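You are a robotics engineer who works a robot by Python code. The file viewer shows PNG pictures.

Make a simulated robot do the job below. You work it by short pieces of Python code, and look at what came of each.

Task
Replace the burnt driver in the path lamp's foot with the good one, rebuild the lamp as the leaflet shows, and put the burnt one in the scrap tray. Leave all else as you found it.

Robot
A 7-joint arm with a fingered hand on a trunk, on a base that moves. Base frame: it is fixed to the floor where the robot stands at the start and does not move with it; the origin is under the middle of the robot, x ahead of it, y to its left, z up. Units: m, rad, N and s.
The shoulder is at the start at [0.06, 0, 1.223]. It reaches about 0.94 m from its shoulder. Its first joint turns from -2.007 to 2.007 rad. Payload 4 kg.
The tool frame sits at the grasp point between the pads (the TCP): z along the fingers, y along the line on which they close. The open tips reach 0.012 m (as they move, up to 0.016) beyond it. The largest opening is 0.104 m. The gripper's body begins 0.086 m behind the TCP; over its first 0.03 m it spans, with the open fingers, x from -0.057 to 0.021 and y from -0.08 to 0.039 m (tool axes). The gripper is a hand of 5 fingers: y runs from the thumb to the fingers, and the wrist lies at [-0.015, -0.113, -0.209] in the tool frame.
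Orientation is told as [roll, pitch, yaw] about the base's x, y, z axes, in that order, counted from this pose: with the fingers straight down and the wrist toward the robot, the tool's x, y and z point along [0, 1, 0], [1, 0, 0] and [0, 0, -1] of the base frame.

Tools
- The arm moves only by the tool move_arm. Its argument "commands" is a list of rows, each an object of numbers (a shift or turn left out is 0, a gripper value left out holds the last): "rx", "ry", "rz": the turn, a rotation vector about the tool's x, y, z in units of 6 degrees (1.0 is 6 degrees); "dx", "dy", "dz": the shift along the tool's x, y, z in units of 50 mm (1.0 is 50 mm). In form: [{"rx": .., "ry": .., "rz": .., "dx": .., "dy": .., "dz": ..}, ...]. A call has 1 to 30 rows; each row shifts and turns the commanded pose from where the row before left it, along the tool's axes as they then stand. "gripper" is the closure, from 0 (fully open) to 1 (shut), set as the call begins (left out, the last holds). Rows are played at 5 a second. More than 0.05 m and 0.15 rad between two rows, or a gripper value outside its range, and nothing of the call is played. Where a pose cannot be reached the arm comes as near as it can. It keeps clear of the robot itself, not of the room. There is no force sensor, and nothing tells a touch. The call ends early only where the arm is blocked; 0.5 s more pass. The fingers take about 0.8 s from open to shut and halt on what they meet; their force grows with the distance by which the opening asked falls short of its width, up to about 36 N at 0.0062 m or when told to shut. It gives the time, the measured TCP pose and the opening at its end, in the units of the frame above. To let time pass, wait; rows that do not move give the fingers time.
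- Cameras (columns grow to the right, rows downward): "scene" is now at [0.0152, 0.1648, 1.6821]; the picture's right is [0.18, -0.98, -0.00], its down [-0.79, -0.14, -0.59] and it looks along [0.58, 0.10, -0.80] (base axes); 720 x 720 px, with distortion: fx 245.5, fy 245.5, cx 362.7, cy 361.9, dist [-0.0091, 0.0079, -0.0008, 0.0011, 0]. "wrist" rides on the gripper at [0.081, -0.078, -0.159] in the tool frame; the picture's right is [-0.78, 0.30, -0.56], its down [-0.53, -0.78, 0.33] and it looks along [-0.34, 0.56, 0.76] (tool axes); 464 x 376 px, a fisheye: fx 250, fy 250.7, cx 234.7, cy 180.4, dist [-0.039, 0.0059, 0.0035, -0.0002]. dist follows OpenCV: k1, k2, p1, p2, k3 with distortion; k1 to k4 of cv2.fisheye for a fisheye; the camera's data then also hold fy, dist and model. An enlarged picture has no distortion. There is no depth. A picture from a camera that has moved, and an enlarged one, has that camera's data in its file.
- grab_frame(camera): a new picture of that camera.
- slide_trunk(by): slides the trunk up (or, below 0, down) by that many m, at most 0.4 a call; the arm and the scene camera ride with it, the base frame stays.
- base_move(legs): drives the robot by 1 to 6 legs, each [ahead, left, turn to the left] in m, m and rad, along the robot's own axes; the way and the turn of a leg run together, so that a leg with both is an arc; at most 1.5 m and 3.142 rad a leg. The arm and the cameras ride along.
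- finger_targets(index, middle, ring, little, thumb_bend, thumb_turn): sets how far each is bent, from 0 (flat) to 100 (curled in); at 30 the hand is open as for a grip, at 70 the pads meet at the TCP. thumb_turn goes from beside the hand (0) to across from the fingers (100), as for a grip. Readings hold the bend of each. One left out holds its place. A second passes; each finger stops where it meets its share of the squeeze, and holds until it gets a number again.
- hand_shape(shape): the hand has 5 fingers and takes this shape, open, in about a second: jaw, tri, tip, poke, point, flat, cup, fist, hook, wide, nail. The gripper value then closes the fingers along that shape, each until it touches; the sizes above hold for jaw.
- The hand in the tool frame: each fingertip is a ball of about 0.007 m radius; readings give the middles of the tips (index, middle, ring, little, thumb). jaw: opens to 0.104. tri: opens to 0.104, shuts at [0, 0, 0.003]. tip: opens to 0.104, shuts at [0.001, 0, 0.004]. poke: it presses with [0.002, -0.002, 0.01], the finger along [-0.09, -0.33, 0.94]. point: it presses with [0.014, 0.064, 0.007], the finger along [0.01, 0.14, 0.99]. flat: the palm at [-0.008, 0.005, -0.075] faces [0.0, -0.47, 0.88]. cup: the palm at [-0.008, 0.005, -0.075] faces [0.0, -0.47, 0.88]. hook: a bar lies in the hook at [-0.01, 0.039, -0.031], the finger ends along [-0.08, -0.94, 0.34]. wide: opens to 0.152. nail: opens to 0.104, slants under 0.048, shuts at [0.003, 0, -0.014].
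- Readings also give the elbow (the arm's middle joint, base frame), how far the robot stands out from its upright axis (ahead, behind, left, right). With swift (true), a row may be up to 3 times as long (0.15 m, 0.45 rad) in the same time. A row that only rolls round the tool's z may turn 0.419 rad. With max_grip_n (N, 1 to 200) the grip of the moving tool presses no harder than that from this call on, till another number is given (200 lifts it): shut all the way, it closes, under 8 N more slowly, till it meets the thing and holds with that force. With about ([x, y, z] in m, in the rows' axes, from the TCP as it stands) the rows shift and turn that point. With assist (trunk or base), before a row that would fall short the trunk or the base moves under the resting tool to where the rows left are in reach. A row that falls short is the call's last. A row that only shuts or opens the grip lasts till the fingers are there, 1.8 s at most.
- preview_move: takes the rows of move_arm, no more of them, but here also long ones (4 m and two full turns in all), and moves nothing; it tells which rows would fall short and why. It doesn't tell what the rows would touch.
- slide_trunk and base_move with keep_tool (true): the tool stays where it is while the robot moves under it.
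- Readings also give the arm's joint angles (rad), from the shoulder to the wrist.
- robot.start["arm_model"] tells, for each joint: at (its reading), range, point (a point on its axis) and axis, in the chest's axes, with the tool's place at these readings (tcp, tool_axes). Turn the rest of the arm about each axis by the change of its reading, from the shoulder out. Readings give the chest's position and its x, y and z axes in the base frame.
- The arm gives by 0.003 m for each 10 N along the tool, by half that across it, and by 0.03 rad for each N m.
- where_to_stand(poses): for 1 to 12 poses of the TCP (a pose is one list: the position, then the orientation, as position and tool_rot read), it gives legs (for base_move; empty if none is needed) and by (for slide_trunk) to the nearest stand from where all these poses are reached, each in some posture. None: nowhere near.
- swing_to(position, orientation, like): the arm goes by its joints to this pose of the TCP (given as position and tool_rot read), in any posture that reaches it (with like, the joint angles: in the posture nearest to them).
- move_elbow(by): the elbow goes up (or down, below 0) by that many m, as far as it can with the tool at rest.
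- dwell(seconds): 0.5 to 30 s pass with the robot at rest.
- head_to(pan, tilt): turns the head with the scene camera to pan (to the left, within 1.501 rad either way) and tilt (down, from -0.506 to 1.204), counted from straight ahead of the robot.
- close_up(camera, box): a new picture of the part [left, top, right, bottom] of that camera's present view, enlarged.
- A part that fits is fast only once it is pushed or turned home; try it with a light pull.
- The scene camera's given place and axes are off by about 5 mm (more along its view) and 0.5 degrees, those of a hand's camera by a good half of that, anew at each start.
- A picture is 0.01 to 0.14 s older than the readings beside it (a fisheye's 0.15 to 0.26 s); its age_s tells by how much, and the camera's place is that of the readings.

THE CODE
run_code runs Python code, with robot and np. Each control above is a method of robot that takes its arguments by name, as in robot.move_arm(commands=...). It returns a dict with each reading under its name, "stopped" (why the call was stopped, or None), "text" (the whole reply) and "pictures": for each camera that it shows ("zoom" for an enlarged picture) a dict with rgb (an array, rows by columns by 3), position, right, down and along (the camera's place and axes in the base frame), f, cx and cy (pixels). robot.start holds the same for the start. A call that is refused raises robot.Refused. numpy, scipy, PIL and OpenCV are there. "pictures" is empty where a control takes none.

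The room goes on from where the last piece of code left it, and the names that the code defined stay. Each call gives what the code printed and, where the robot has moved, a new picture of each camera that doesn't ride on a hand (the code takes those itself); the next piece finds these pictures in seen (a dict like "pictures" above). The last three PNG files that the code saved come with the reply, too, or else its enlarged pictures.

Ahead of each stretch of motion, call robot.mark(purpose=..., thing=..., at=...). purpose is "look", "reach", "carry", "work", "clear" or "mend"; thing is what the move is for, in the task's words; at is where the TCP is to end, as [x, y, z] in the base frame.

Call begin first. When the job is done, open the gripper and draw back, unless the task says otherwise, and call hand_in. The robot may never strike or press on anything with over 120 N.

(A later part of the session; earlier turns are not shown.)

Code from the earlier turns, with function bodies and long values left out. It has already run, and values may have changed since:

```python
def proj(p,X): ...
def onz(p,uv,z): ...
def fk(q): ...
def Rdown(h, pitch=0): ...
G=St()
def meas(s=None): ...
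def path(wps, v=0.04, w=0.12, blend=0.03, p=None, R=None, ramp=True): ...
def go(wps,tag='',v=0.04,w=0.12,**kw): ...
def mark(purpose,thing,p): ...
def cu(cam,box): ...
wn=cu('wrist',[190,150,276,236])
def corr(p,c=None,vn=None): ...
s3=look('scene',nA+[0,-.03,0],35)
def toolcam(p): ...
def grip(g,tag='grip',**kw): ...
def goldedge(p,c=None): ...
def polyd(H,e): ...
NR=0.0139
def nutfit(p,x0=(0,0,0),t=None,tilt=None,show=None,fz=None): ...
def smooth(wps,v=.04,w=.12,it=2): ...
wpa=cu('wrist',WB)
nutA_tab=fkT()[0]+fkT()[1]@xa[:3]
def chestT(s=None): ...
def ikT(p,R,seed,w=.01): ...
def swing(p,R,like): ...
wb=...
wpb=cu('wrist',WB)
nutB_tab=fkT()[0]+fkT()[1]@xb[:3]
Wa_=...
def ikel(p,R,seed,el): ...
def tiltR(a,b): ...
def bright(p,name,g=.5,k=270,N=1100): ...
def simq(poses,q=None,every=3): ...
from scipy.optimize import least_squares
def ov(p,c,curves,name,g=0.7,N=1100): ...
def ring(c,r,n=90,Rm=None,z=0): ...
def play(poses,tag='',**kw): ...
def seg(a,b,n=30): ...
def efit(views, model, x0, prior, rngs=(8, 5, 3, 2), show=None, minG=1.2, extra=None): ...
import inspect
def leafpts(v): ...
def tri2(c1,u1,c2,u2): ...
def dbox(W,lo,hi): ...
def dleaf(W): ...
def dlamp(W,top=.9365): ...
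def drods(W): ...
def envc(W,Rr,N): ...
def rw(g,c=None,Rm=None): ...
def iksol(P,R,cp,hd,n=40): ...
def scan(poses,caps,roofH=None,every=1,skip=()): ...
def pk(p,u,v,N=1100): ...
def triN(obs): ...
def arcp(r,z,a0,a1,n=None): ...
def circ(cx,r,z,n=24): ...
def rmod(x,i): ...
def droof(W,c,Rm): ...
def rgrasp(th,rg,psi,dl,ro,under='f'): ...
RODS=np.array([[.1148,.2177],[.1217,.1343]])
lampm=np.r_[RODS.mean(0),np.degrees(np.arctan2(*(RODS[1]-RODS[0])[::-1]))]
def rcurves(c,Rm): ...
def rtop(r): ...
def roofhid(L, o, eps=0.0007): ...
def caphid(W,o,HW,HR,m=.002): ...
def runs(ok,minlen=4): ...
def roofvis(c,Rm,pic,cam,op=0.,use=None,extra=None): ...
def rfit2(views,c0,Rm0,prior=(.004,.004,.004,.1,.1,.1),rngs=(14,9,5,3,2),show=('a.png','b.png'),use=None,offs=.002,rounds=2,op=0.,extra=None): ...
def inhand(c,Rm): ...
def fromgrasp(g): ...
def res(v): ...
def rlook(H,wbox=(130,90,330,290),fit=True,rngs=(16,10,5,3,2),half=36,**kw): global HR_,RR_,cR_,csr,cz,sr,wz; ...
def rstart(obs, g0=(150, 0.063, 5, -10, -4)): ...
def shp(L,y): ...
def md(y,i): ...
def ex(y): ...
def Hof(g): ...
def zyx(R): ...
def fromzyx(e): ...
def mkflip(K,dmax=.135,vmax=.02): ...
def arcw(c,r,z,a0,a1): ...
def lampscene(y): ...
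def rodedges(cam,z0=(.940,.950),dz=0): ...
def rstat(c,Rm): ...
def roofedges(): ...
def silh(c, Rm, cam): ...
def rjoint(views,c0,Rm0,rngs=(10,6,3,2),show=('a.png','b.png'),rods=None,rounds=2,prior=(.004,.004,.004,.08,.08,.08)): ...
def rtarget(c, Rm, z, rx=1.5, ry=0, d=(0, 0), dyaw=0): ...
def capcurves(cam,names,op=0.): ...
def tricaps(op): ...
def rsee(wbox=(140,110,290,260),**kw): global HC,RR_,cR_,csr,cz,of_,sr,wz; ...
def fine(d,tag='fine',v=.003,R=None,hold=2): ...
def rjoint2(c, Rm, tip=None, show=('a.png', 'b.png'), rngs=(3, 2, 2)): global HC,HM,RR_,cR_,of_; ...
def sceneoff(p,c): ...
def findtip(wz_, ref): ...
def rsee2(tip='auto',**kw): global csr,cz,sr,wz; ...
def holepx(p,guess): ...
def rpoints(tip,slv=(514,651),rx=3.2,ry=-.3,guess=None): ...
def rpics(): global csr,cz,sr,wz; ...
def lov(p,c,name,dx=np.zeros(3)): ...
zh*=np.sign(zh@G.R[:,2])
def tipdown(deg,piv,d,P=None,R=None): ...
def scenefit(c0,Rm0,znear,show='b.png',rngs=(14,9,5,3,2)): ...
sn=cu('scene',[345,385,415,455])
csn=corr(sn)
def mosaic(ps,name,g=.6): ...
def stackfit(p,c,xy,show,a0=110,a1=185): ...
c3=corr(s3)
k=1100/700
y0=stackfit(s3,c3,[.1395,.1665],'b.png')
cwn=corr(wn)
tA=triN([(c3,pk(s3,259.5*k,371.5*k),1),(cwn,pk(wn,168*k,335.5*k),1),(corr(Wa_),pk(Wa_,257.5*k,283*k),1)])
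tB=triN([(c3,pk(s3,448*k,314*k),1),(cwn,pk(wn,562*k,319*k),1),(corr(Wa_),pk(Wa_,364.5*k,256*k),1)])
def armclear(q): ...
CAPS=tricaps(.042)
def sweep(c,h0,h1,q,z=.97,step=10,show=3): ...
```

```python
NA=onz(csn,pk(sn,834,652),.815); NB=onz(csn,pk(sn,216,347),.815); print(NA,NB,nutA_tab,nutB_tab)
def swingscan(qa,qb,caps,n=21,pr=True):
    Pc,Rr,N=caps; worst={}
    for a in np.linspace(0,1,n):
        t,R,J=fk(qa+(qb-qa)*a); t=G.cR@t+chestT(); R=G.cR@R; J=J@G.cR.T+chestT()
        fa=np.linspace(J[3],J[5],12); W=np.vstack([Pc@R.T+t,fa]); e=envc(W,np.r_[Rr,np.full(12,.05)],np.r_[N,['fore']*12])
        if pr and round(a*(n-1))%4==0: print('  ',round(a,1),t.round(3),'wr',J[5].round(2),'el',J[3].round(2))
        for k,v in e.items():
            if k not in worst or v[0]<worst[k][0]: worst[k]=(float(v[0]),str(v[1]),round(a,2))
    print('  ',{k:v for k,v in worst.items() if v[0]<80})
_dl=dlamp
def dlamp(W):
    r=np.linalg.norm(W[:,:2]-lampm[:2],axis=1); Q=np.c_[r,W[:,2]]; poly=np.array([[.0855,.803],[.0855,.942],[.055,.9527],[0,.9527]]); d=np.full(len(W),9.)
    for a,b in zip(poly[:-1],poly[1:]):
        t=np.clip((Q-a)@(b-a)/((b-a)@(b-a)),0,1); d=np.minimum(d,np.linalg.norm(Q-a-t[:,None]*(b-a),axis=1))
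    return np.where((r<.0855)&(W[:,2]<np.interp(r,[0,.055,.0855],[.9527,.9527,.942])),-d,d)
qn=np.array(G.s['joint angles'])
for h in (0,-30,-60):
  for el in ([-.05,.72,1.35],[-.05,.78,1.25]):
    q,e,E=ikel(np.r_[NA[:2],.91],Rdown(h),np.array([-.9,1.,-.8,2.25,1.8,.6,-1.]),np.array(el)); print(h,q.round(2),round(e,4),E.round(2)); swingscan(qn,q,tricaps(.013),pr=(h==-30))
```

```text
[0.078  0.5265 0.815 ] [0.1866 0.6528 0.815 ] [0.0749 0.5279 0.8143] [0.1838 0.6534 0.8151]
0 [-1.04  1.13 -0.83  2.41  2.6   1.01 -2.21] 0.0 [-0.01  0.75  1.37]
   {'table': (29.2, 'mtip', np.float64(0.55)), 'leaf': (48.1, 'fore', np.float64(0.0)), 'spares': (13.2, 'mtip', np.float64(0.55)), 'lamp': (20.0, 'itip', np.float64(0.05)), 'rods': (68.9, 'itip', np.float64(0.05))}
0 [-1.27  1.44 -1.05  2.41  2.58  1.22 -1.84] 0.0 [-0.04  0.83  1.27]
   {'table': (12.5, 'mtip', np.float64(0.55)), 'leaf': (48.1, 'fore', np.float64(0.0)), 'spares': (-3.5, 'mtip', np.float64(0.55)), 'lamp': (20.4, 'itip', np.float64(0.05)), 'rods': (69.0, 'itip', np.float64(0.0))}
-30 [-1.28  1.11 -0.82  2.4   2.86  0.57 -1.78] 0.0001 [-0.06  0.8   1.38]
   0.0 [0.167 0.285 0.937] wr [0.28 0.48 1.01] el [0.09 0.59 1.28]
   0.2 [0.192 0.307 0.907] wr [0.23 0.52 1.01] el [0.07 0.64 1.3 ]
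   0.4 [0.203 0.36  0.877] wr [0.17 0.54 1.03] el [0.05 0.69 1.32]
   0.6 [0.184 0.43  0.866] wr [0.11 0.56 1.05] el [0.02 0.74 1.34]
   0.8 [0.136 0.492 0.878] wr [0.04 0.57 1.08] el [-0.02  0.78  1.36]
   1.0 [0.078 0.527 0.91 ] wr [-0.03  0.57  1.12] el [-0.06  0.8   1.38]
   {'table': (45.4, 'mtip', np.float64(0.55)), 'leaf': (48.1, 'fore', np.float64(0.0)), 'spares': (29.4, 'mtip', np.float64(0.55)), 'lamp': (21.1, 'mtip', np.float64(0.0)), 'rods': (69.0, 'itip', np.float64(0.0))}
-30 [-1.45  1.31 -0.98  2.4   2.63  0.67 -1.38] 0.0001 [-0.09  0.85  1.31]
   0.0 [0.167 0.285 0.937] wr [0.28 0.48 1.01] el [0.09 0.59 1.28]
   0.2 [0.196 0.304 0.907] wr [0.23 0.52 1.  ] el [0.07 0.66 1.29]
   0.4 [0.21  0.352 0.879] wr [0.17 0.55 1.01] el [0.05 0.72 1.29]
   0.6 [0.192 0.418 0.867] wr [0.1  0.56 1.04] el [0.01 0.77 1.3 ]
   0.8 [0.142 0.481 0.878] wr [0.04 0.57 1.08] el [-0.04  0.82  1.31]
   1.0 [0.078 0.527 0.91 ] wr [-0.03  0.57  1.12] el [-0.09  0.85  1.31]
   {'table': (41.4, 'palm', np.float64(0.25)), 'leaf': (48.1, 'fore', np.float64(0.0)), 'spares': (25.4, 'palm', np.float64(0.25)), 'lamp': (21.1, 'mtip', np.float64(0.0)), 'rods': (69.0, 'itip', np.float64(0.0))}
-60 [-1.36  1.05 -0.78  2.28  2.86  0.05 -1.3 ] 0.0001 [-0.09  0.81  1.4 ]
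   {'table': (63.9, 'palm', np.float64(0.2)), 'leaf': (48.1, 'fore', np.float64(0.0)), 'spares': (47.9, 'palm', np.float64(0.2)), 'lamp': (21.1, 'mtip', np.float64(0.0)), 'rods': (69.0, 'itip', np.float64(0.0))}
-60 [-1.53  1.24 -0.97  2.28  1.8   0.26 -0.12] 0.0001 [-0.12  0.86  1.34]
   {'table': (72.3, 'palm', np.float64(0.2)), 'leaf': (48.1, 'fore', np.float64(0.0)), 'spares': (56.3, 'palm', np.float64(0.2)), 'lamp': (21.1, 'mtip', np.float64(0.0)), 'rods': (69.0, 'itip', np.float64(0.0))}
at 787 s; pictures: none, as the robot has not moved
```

```python
HP=15
PT=np.r_[NA[:2]+[0,0],.96]
qT,e,E=ikel(PT,Rdown(HP),np.array([-.9,1.,-.8,2.25,2.4,1.,-2.3]),np.array([0,.70,1.40])); print(qT.round(2),e,E.round(2)); swingscan(qn,qT,tricaps(.013))
ps=path([(np.r_[NA[:2],.814],Rdown(HP))],p=PT,R=Rdown(HP)); q=simq(ps,qT,every=2)
ps=path([(np.r_[NA[:2]+[.005,-.02],.93],Rdown(HP)),(np.r_[RODS[0]+[0,.08],1.02],Rdown(30)),(np.r_[RODS[0],1.0],Rdown(35))],p=np.r_[NA[:2],.814],R=Rdown(HP)); q=simq(ps,q,every=3)
def occl(q,P):
    t,R,J=fk(q); t=G.cR@t+chestT(); R=G.cR@R; J=J@G.cR.T+chestT(); Pc,Rr,N=tricaps(.02)
    W=np.vstack([Pc@R.T+t,np.linspace(J[3],J[5],20),np.linspace(J[1],J[3],20)]); r=np.r_[Rr,np.full(20,.045),np.full(20,.06)]; nm=np.r_[N,['fore']*20,['upper']*20]
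    o=np.array(csn['position']); d=(o-P)/np.linalg.norm(o-P); V=W-P; tt=np.clip(V@d,0,None); dist=np.linalg.norm(V-tt[:,None]*d,axis=1)-r; return round(dist.min()*1e3),nm[dist.argmin()]
print(occl(q,np.r_[RODS[0],1.001]),occl(q,np.r_[RODS[0],.96]))
q=sweep(RODS[0],35,-185,q,show=4)
```

```text
[-1.    0.96 -1.    2.42  2.22  1.09 -2.3 ] 3.3476797836566584e-05 [-0.02  0.72  1.42]
   0.0 [0.167 0.285 0.937] wr [0.28 0.48 1.01] el [0.09 0.59 1.28]
   0.2 [0.223 0.265 0.929] wr [0.24 0.48 1.03] el [0.08 0.62 1.31]
   0.4 [0.253 0.309 0.911] wr [0.18 0.47 1.07] el [0.06 0.66 1.34]
   0.6 [0.222 0.389 0.905] wr [0.12 0.47 1.1 ] el [0.04 0.68 1.37]
   0.8 [0.149 0.465 0.922] wr [0.05 0.47 1.14] el [0.01 0.71 1.4 ]
   1.0 [0.078 0.527 0.96 ] wr [-0.03  0.48  1.17] el [-0.02  0.72  1.42]
   {'table': (69.5, 'palm', np.float64(0.15)), 'leaf': (48.1, 'fore', np.float64(0.0)), 'spares': (53.5, 'palm', np.float64(0.15)), 'lamp': (16.4, 'itip', np.float64(0.1)), 'rods': (67.6, 'itip', np.float64(0.05))}
0 [0.078 0.527 0.942] [-0.97  1.03 -0.94  2.4   2.29  1.12 -2.33] 0.0 elb [-0.01  0.72  1.4 ] wr [-0.03  0.48  1.15]
2 [0.078 0.527 0.869] [-0.89  1.27 -0.76  2.31  2.52  1.21 -2.42] 0.0 elb [0.03 0.72 1.33] wr [-0.03  0.48  1.08]
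4 [0.078 0.527 0.814] [-0.86  1.43 -0.66  2.21  2.66  1.23 -2.47] 0.0 elb [0.05 0.72 1.27] wr [-0.03  0.48  1.02]
0 [0.079 0.523 0.833] [-0.86  1.38 -0.7   2.24  2.61  1.23 -2.45] 0.0 elb [0.05 0.72 1.29] wr [-0.03  0.48  1.04]
3 [0.086 0.489 0.937] [-0.86  1.1  -0.99  2.33  2.21  1.22 -2.34] 0.0 elb [0.02 0.7  1.38] wr [-0.02  0.44  1.15]
6 [0.102 0.383 0.983] [-0.56  1.1  -1.15  2.08  1.85  1.42 -2.34] 0.0 elb [0.05 0.61 1.38] wr [0.   0.32 1.19]
9 [0.115 0.275 1.014] [-0.27  1.15 -1.18  1.73  1.68  1.59 -2.33] 0.0 elb [0.06 0.52 1.36] wr [0.03 0.2  1.22]
11 [0.115 0.218 1.   ] [-0.1   1.24 -1.15  1.52  1.67  1.64 -2.35] 0.0 elb [0.06 0.46 1.34] wr [0.03 0.14 1.21]
(-16, np.str_('upper')) (-25, np.str_('upper'))
  h 35.0 [-0.08  1.29 -1.11  1.51  1.7   1.61 -2.38] 0.0 dq 0 elb [0.06 0.46 1.32] wall 0.115
  h -5.0 [-0.24  1.21 -1.12  1.8   1.96  1.25 -1.98] 0.0 dq 0.11 elb [0.07 0.51 1.35] wall 0.181
  h -45.0 [-0.46  1.16 -1.11  1.95  2.08  0.75 -1.43] 0.0 dq 0.17 elb [0.06 0.58 1.36] wall 0.176
  h -85.0 [-0.66  1.3  -1.22  1.86  1.41  0.52 -0.03] 0.0 dq 0.45 elb [0.07 0.65 1.32] wall 0.195
  h -125.0 [-0.67  1.59 -1.46  1.59  1.04  1.08  1.04] 0.0 dq 0.2 elb [0.08 0.66 1.22] wall 0.199
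  h -165.0 [-0.46  1.62 -1.51  1.27  0.96  1.58  1.71] 0.0 dq 0.16 elb [0.09 0.59 1.2 ] wall 0.157
  h -185.0 [-0.34  1.61 -1.49  1.12  1.    1.79  2.02] 0.0 dq 0.16 elb [0.09 0.54 1.21] wall 0.123
at 787 s; pictures: none, as the robot has not moved
```

```python
P0=G.p-zh*.035+[0,0,.03]; R0b=G.R
qb,_=ikT(P0,R0b,qn)
for el in ([0,.75,1.33],[-.02,.80,1.25],[-.02,.82,1.18]):
    qT,e,E=ikel(PT,Rdown(HP),np.array([-1.1,1.3,-1.2,2.25,2.4,1.2,-2.1]),np.array(el)); print('el',qT.round(2),round(e,4),E.round(2)); swingscan(qb,qT,tricaps(.042),pr=False)
    q=qT
    for P,R in path([(np.r_[NA[:2],.814],Rdown(HP)),(np.r_[NA[:2]+[.005,-.02],.93],Rdown(HP)),(np.r_[RODS[0]+[0,.08],1.02],Rdown(20)),(np.r_[RODS[0],.99],Rdown(20))],p=PT,R=Rdown(HP)): q,e=ikT(P,R,q)
    print('   at rod',q.round(2),(G.cR@fk(q)[2][3]+chestT()).round(2),occl(q,np.r_[RODS[0],.991]),occl(q,np.r_[RODS[0],.96]))
    for h in (35,50): q1,e=ikT(np.r_[RODS[0],.99],Rdown(h),q); print('     h',h,q1.round(2),round(e,3),occl(q1,np.r_[RODS[0],.991]),occl(q1,np.r_[RODS[0],.96]))
```

```text
el [-1.14  1.2  -1.16  2.42  2.25  1.3  -2.12] 0.0 [-0.02  0.78  1.35]
   {'table': (73.6, 'mtip', np.float64(0.55)), 'leaf': (41.2, 'ttip', np.float64(0.4)), 'spares': (57.6, 'mtip', np.float64(0.55)), 'lamp': (45.0, 'itip', np.float64(0.1))}
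   at rod [-0.2   1.38 -1.32  1.63  1.93  1.67 -2.17] [0.08 0.5  1.29] (10, np.str_('ttip')) (12, np.str_('upper'))
     h 35 [-0.15  1.4  -1.32  1.51  1.85  1.79 -2.33] 0.0 (10, np.str_('ttip')) (3, np.str_('upper'))
     h 50 [-0.1   1.43 -1.33  1.39  1.78  1.89 -2.49] 0.0 (5, np.str_('upper')) (-2, np.str_('upper'))
el [-1.24  1.47 -1.3   2.42  2.33  1.52 -1.93] 0.0 [-0.03  0.82  1.26]
   {'table': (47.6, 'mtip', np.float64(0.5)), 'leaf': (35.7, 'ttip', np.float64(0.4)), 'spares': (31.6, 'mtip', np.float64(0.5)), 'lamp': (42.9, 'itip', np.float64(0.1))}
   at rod [-0.23  1.56 -1.5   1.63  2.12  1.84 -2.08] [0.09 0.51 1.22] (2, np.str_('fore')) (14, np.str_('fore'))
     h 35 [-0.17  1.59 -1.52  1.51  2.07  1.96 -2.25] 0.0 (8, np.str_('fore')) (11, np.str_('itip'))
     h 50 [-0.12  1.55 -1.48  1.39  1.94  2.01 -2.45] 0.0 (10, np.str_('itip')) (7, np.str_('itip'))
el [-1.29  1.68 -1.38  2.42  2.42  1.67 -1.78] 0.0 [-0.04  0.83  1.19]
   {'table': (28.4, 'mtip', np.float64(0.5)), 'leaf': (35.4, 'ttip', np.float64(0.4)), 'spares': (12.4, 'mtip', np.float64(0.5)), 'lamp': (38.6, 'itip', np.float64(0.15))}
   at rod [-0.23  1.7  -1.63  1.63  2.28  1.95 -2.  ] [0.09 0.51 1.18] (-14, np.str_('fore')) (-1, np.str_('fore'))
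     h 35 [-0.18  1.64 -1.58  1.51  2.15  2.01 -2.22] 0.0 (1, np.str_('fore')) (11, np.str_('itip'))
     h 50 [-0.12  1.55 -1.48  1.39  1.94  2.01 -2.45] 0.0 (10, np.str_('itip')) (7, np.str_('itip'))
at 787 s; pictures: none, as the robot has not moved
```

```python
qT,e,E=ikel(PT,Rdown(HP),np.array([-1.1,1.3,-1.2,2.25,2.4,1.2,-2.1]),np.array([0,.75,1.33]))
s=go([(P0,R0b)],'back',v=.02,gripper=.58)
mark('reach','nut',np.r_[NA[:2],.814])
s=swing(PT,Rdown(HP),qT)
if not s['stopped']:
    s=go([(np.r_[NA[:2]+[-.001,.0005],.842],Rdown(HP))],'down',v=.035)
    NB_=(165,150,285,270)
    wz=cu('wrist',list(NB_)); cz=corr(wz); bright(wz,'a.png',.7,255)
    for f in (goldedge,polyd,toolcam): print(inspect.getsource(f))
```

```text
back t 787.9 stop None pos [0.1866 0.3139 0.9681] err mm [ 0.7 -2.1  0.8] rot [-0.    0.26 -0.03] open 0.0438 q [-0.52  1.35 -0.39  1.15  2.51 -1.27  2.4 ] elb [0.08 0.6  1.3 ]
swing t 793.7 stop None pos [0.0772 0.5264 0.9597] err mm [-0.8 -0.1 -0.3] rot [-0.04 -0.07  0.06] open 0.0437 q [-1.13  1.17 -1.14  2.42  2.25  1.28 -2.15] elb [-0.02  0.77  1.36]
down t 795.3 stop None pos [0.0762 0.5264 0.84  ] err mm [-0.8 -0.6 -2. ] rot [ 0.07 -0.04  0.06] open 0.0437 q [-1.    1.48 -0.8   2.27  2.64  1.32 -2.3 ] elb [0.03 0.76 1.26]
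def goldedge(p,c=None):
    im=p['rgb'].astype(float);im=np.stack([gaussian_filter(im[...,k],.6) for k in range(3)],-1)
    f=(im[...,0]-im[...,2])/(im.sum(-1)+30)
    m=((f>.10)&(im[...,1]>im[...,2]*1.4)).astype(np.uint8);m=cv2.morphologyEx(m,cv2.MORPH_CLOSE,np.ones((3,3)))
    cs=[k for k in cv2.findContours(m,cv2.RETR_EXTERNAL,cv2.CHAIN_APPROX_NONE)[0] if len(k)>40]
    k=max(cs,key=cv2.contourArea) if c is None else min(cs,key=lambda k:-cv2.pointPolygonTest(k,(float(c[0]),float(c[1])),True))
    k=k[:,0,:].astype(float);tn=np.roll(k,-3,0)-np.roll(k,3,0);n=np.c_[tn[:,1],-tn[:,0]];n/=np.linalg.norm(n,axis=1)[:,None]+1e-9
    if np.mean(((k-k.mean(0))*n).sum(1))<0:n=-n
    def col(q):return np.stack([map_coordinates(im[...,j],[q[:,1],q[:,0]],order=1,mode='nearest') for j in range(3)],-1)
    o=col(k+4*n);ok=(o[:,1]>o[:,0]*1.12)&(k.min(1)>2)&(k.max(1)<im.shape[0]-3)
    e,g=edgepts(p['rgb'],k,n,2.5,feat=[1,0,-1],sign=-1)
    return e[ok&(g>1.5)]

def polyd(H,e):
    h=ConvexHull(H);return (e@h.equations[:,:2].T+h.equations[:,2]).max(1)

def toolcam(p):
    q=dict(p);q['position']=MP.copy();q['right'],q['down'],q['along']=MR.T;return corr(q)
at 795 s; pictures: scene, a.png
```

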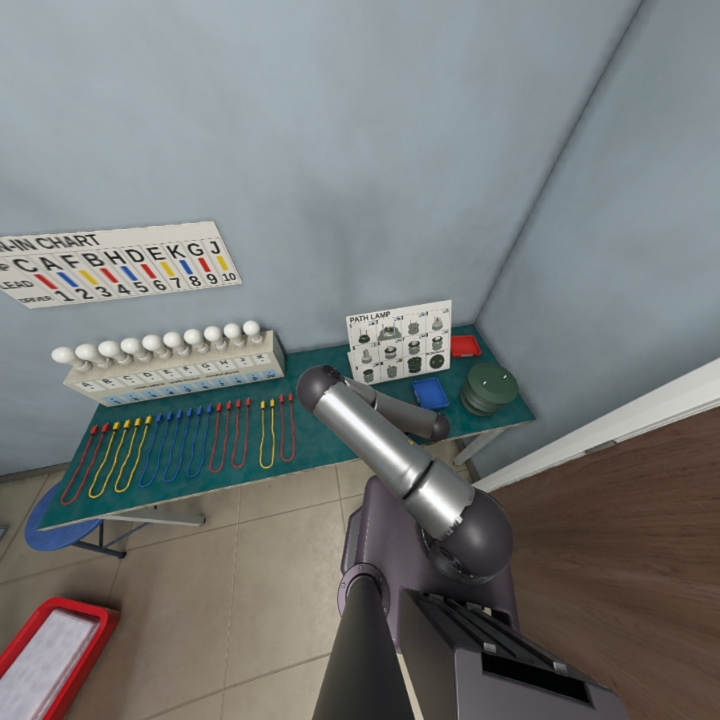

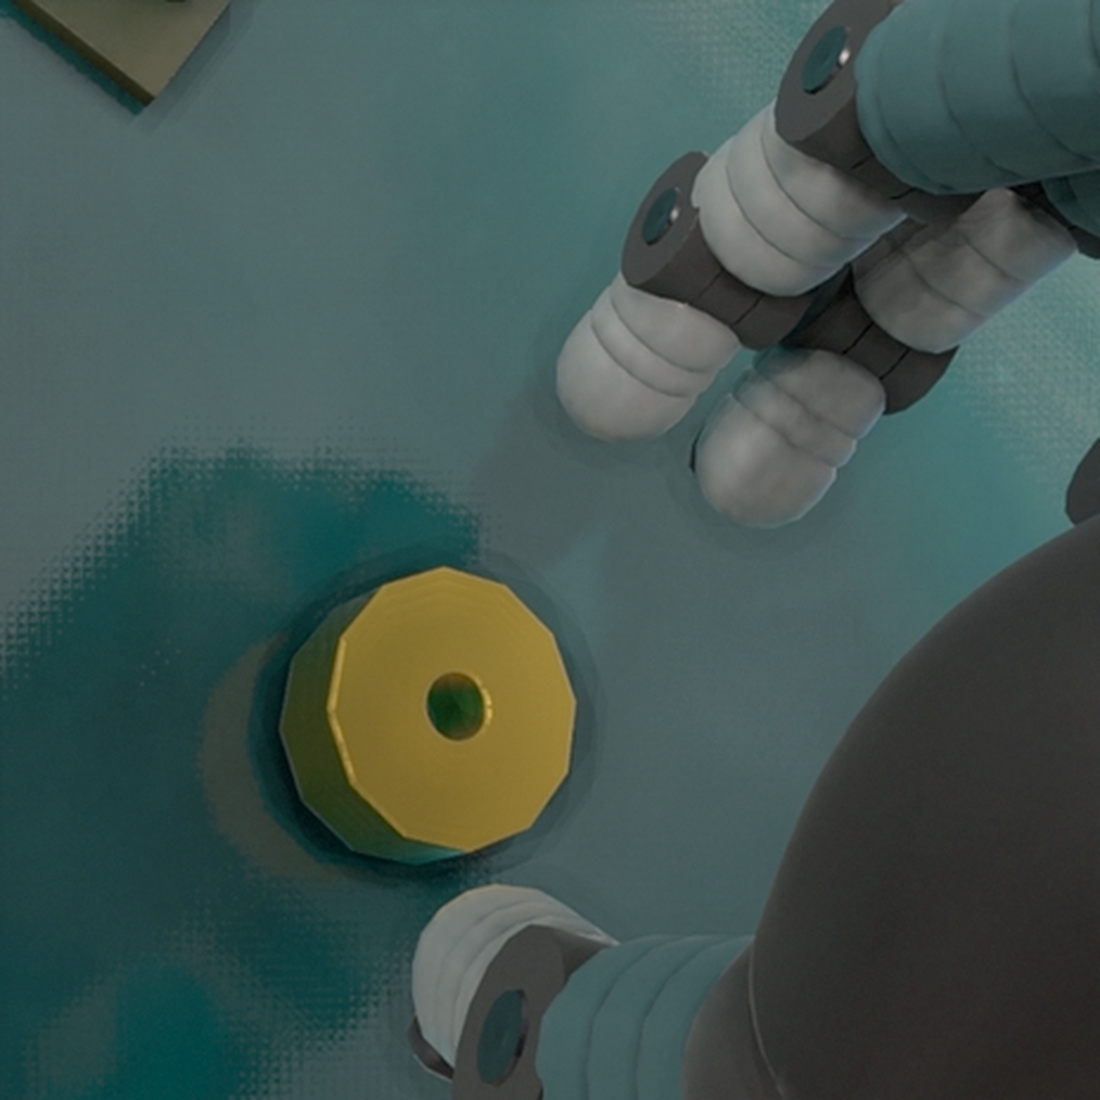

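```python
xn=nutfit(wz,(0,0,.026),show='a.png'); Pm,Rm_=meas(); print(Pm+Rm_@xn[:3], G.p+G.R@xn[:3])
xz=nutfit(wz,(0,0,.026),fz=Pm[2]-.8148); print(Pm+Rm_@xz[:3], G.p+G.R@xz[:3])
x1=nutfit(wb,(0,0,0)); x2=nutfit(wpa,(0,0,0)); x3=nutfit(wpb,(0,0,0))
```

```text
nut mm [ 2.12 -0.2  25.97] ang 1.1 n 287 rms 0.47
[0.0755 0.5284 0.814 ] [0.0763 0.529  0.816 ]
nut mm [ 2.44 -0.54 25.2 ] ang 1.0 n 287 rms 0.4
[0.0751 0.5287 0.8148] [0.0758 0.5292 0.8168]
nut mm [ 0.63 -0.07 -5.21] ang 15.1 n 251 rms 0.23
nut mm [-1.14  0.38 -2.23] ang 16.1 n 388 rms 0.48
nut mm [-0.79  0.45  0.36] ang 16.6 n 334 rms 1.26
at 795 s; pictures: a.png
```

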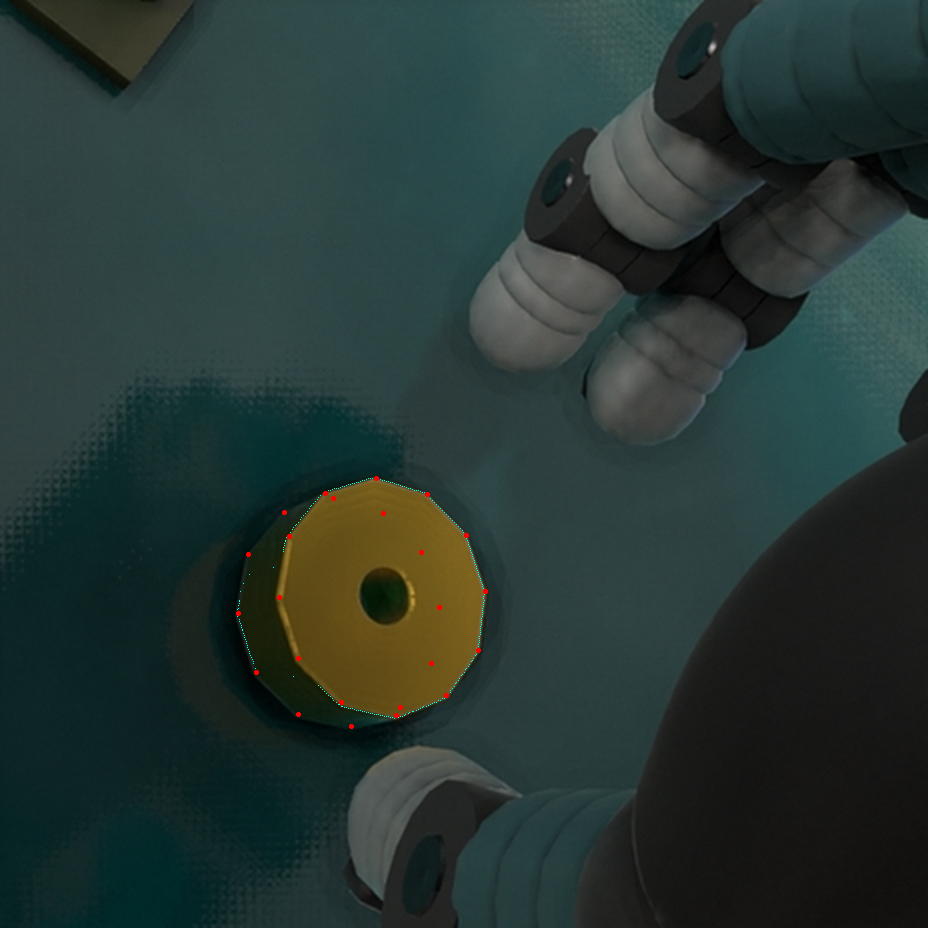

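```python
s=go([(np.array([.0760,.5290,.8160]),Rdown(29))],'down',v=.008,w=.08)
wz=cu('wrist',list(NB_)); xn=nutfit(wz,(0,0,0))
if np.linalg.norm(xn[:2])<.003 and -.003<xn[2]<.0025:
    s=grip(1.0,max_grip_n=20)
    wz=cu('wrist',list(NB_)); xn=nutfit(wz,(0,0,0),show='a.png')
else: bright(wz,'a.png',.7,255)
```

```text
down t 796.7 stop None pos [0.0746 0.5297 0.8148] err mm [-1.4  0.7 -1.2] rot [-0.21  0.15 -0.08] open 0.0437 q [-0.96  1.59 -0.83  2.17  2.55  1.45 -2.43] elb [0.03 0.75 1.22]
nut mm [-1.3   0.2   1.18] ang 15.5 n 342 rms 0.55
grip t 798.6 stop None pos [0.0746 0.5291 0.8148] err mm [-1.4  0.1 -1.2] rot [-0.32  0.22 -0.02] open 0.0224 q [-0.96  1.59 -0.83  2.17  2.55  1.45 -2.43] elb [0.04 0.75 1.22]
   tips [[0.008, 0.0162, 0.0039], [-0.0091, 0.0166, 0.0026], [-0.0246, -0.0063, -0.0572], [-0.0356, -0.0079, -0.0642], [-0.0003, -0.0201, 0.0028]] [63.0, 64.0, 96.0, 97.0, 60.0, 100.0]
nut mm [-0.92 -1.6   0.63] ang 14.1 n 223 rms 0.31
at 799 s; pictures: scene, a.png
```

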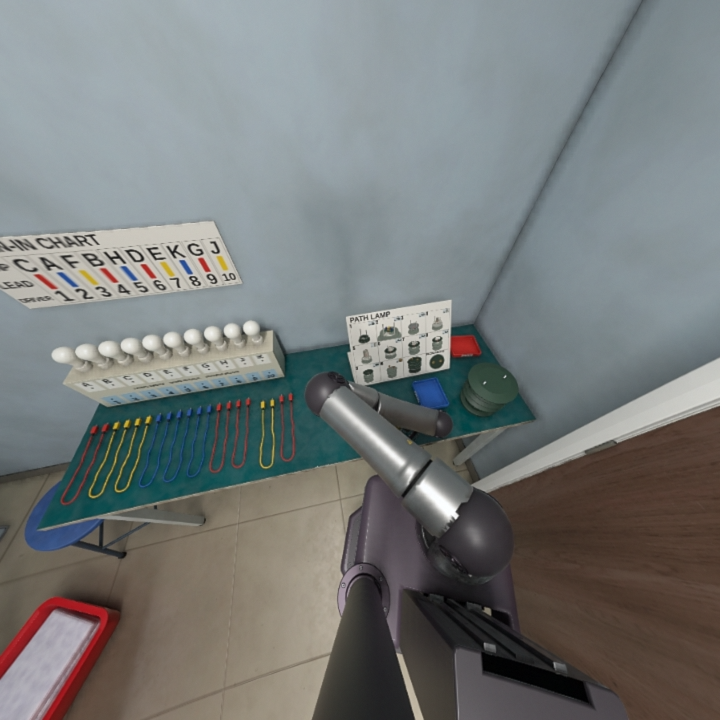

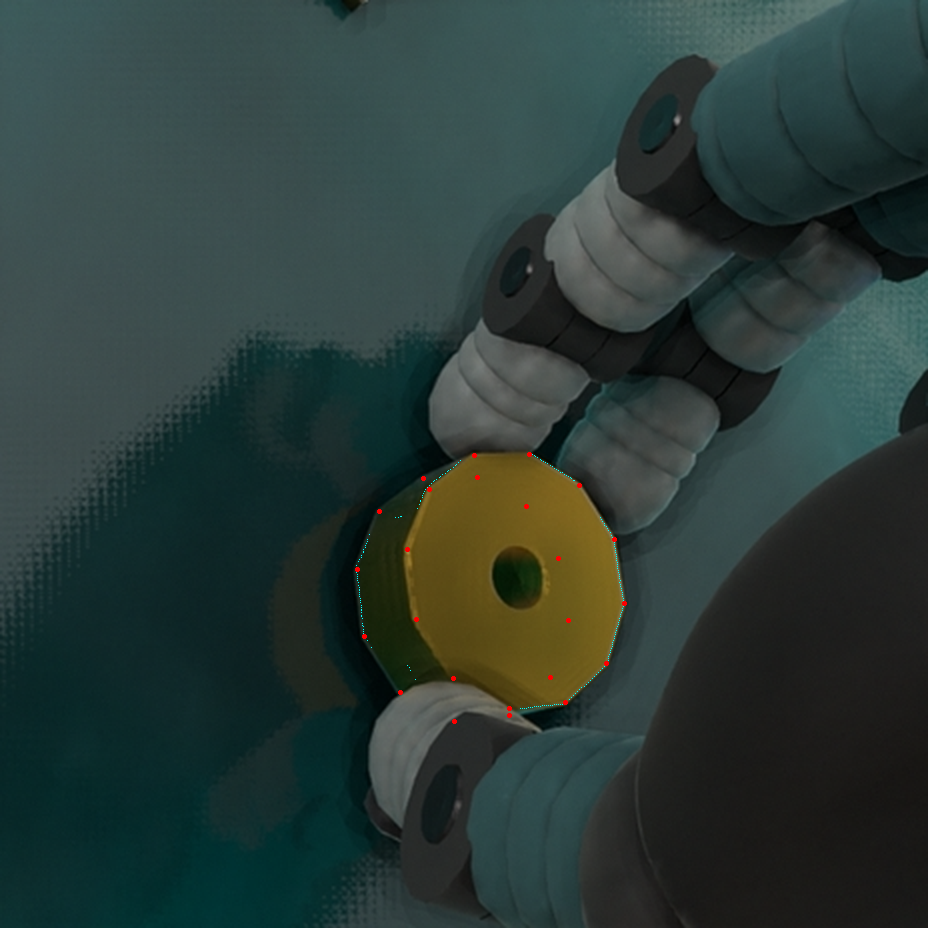

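```python
H0=32; RN=Rdown(H0); NT=xn[:3].copy()
def nutat(xy,zbot,R): return np.r_[xy,zbot]-R@(NT+[0,0,.0115])
PN=nutat(RODS[0],.9645+.024,RN)
ps=smooth([(G.p+[0,-.004,.05],G.R,.03),(np.array([.09,.44,.96]),G.R),(PN+[-.004,.06,.018],RN),(PN,RN,.025)],v=.045)
print(len(ps)); scan(ps,tricaps(.022),skip=('roof',))
mark('carry','nut',np.r_[RODS[0],.973])
s=play(ps+[ps[-1]],'carry')
wz=cu('wrist',list(NB_)); cz=corr(wz); xn=nutfit(wz,NT,show='a.png')
sr=cu('scene',[468,358,518,408]); csr=corr(sr); ov(sr,csr,[np.r_[RODS[0],.9645],np.r_[RODS[1],.9645],meas()[0]+meas()[1]@xn[:3]],'b.png')
```

```text
12
{'table': (22.9, 'ttip', 0), 'lamp': (37.4, 'ttip', 11), 'rods': (27.0, 'ttip', 11)}
carry t 802.1 stop None pos [0.1168 0.2184 0.9997] err mm [ 1.2 -0.9 -0.9] rot [-0.33 -0.01 -0.04] open 0.0185 q [-0.15  1.3  -1.24  1.56  1.77  1.69 -2.31] elb [0.07 0.48 1.32]
nut mm [-0.11 -0.81  0.57] ang 15.4 n 162 rms 0.17
at 802 s; pictures: scene, a.png, b.png
```

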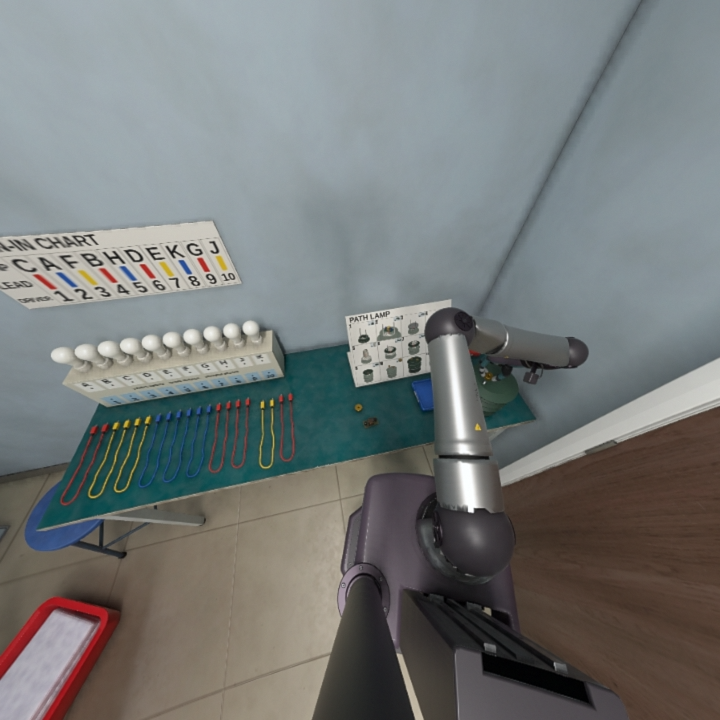

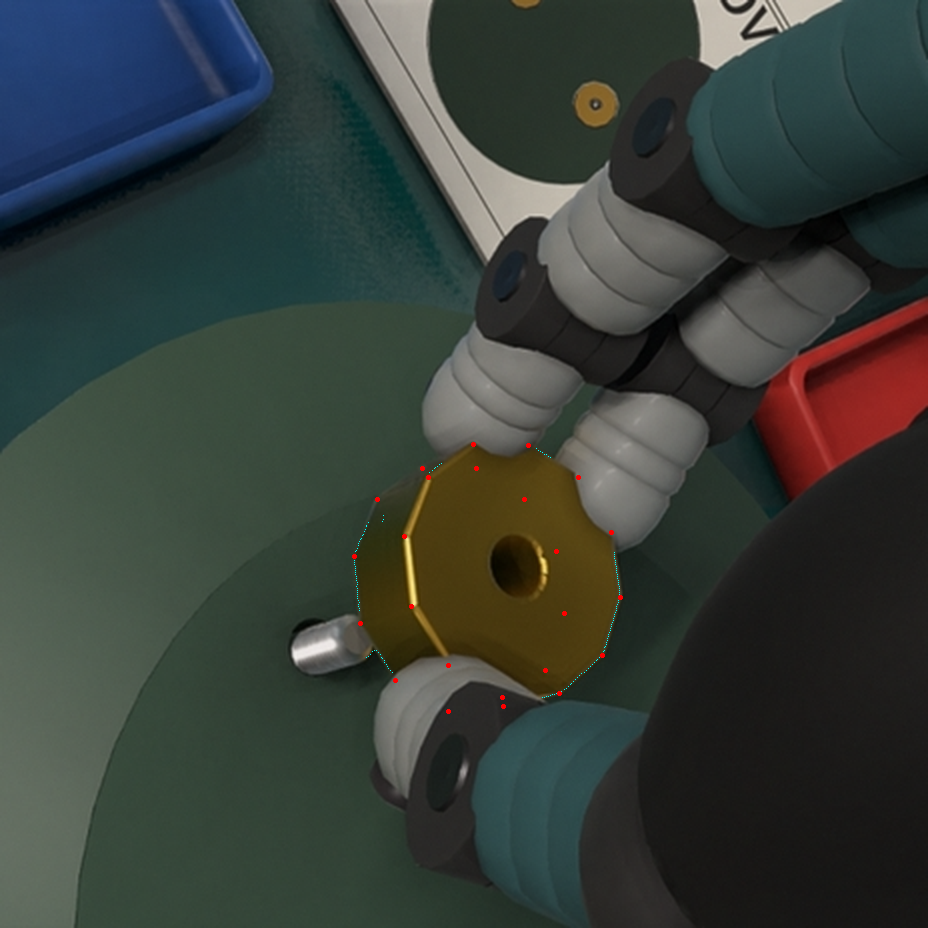

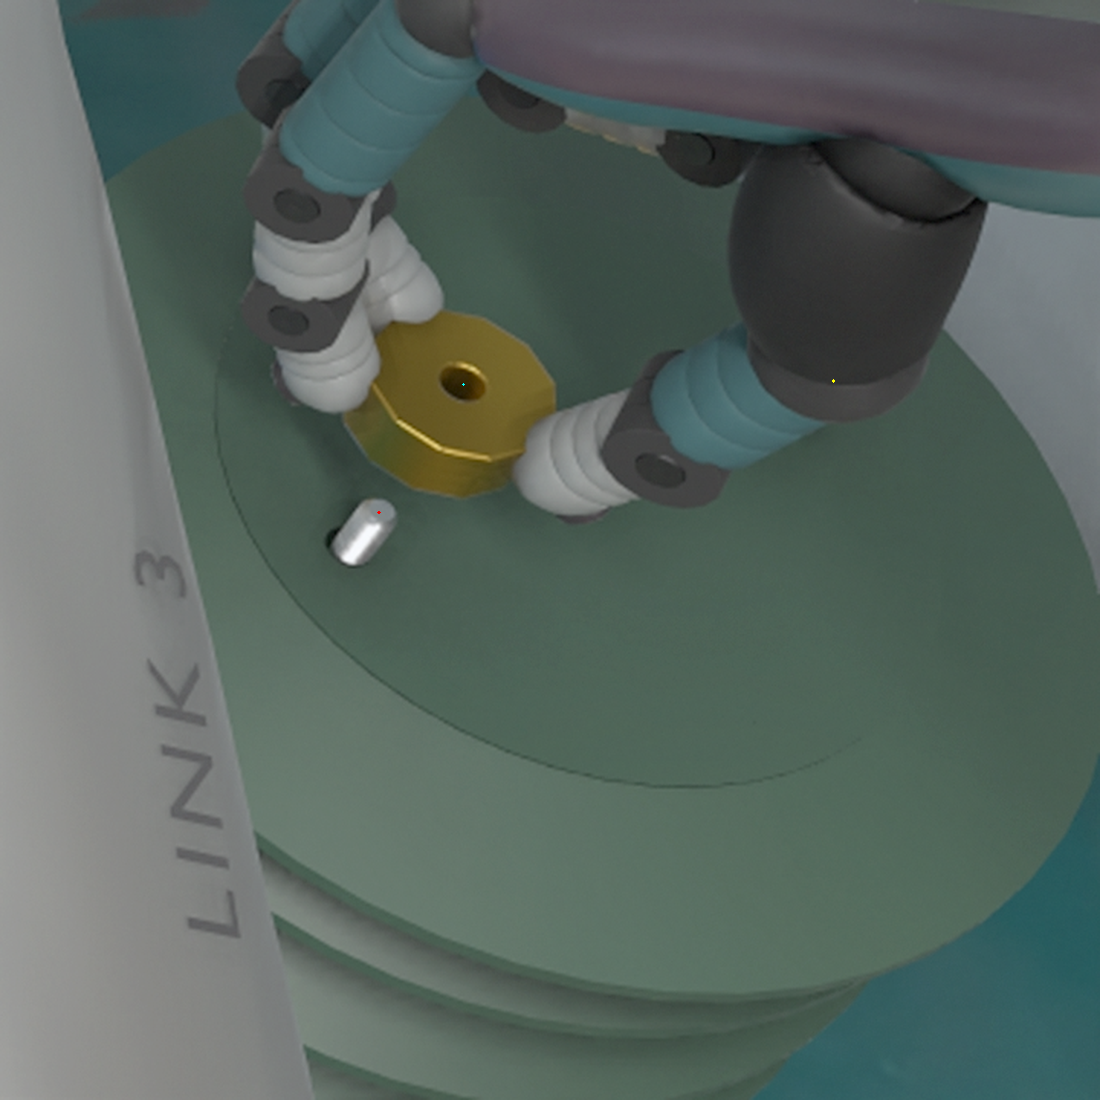

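```python
def nuthole(p,c,P):
    # centre of the nut's top in a picture from an edge fit of the top face and hole
    pass
Pm,Rm_=meas()
tipP,e1=triN([(cz,pk(wz,354,634,928),1),(csr,pk(sr,379,514),1)]); nutP,e2=triN([(cz,pk(wz,519,566,928),1),(csr,pk(sr,464,381),1)]); print(tipP,e1,nutP,e2,(nutP-tipP)*1e3)
NT=xn[:3].copy(); print('by tool',(Pm+Rm_@NT-np.r_[RODS[0],.9645])*1e3)
zt=(Pm+Rm_@NT)[2]
print('scene',(onz(csr,pk(sr,464,381),zt)-onz(csr,pk(sr,379,514),.9645))*1e3,'wrist',(onz(cz,pk(wz,519,566,928),zt)-onz(cz,pk(wz,354,634,928),.9645))*1e3)
def nutedges(x):
    A=x[3]+np.arange(13)*np.pi/6; V=np.c_[NR*np.cos(A),NR*np.sin(A),0*A]; Q=tiltR(x[4],x[5]); return V@Q.T+x[:3],(V+[0,0,x[6]])@Q.T+x[:3]
t_=toolcam(wz); e=goldedge(wz,proj(t_,NT))
vs=np.array([(430,477),(405,537),(412,607)])/2-.25
def res(x):
    a,b=nutedges(x); ua=proj(t_,a); r=list(polyd(proj(t_,np.r_[a,b]),e))+list(np.tile(proj(t_,x[:3])-pk(wz,519,566,928),5))
    for v in vs: r+=list(np.tile(ua[np.linalg.norm(ua-v,axis=1).argmin()]-v,3))
    return np.array(r)
o=least_squares(res,np.r_[xn,0,0,.0115],x_scale=[.001]*3+[.05]*3+[.001],loss='soft_l1',f_scale=.5); print(o.x[:3]*1e3,np.degrees(o.x[3:6]),o.x[6])
```

```text
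[0.1156 0.2163 0.9624] [0.1, 0.1] [0.1167 0.2177 0.9993] [0.1, 0.1] [ 1.1108  1.3051 36.8877]
by tool [ 1.4089  0.1568 34.6284]
scene [ 2.2186 -0.3089 34.6284] wrist [ 2.3531  0.9663 34.6284]
[-0.2292 -0.7107  0.6489] [15.1702  0.0772  0.5137] 0.011151966135363562
at 802 s; pictures: none, as the robot has not moved
```

```python
def nutscene(p,c,P0,show='b.png',ang=None):
    # edge fit of the nut in a scene close-up at a fixed top height
    Pm,Rm_=meas(p['s']); Pc,Rr,N=tricaps(G.s['opening']); HW=Pc@Rm_.T+Pm; o=np.array(c['position'])
    a0=ang; 
    def curves(y):
        A=y[2]+np.arange(13)*np.pi/6; V=np.c_[NR*np.cos(A)+y[0],NR*np.sin(A)+y[1],0*A+P0[2]]; L=[]
        for i in range(12):
            L.append(seg(V[i],V[i+1],7)[1:-1]); 
        for i in range(12): L.append(seg(V[i],V[i+1],7)[1:-1]-[0,0,.0112])
        L.append(ring([y[0],y[1],P0[2]],.0032,20)); return L
    y0=np.r_[P0[:2],a0]; L=curves(y0); keep=[]
    for i,l in enumerate(L):
        if i<24:
            m=l.mean(0); nrm=m[:2]-y0[:2]; facing=nrm@(o-m)[:2]>0
            if i>=12 and not facing: continue
        if caphid(l,o,HW,Rr,.0005).mean()>.3: continue
        keep.append(i)
    y,stt=efit([(p,c)],lambda y,i:[curves(y)[k] for k in keep],y0,[.003,.003,.1],rngs=(7,4,3,2),show=[show]); return y,stt
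def nutang(xn,R):
    v=R@np.array([np.cos(xn[3]),np.sin(xn[3]),0]); return np.arctan2(v[1],v[0])
def nlook(rod,box=(468,358,518,408)):
    global wz,cz,sr,csr,xn
    wz=cu('wrist',list(NB_)); cz=corr(wz); xn=nutfit(wz,NT,show='a.png'); Pm,Rm_=meas(); P=Pm+Rm_@xn[:3]
    sr=cu('scene',list(box)); csr=corr(sr); y,stt=nutscene(sr,csr,P,ang=nutang(xn,Rm_))
    print('  top z %.4f  by tool'%P[2],((P[:2]-rod)*1e3).round(1),'by scene',((y[:2]-rod)*1e3).round(1),stt); return P,y
y,stt=nutscene(sr,csr,Pm+Rm_@NT,ang=nutang(xn,Rm_),show='c.png'); print((y[:2]-RODS[0])*1e3,stt)
ps=path([(G.p+[-.0016,-.0006,-.022],G.R)],v=.006); s=play(ps+[ps[-1]],'down')
nlook(RODS[0])
```

```text
[1.7331 0.1446] (67, 0.46)
down t 803.9 stop None pos [0.1137 0.2195 0.9799] err mm [-0.3  0.8  1.3] rot [ 0.19 -0.09 -0.04] open 0.0189 q [-0.13  1.32 -1.2   1.55  1.78  1.66 -2.34] elb [0.07 0.47 1.31]
nut mm [ 0.17 -0.98 -1.  ] ang 15.3 n 193 rms 0.23
  top z 0.9809  by tool [-2.   1.4] by scene [-0.9  1.7] (68, 0.49)
at 804 s; pictures: scene, c.png, a.png, b.png
```

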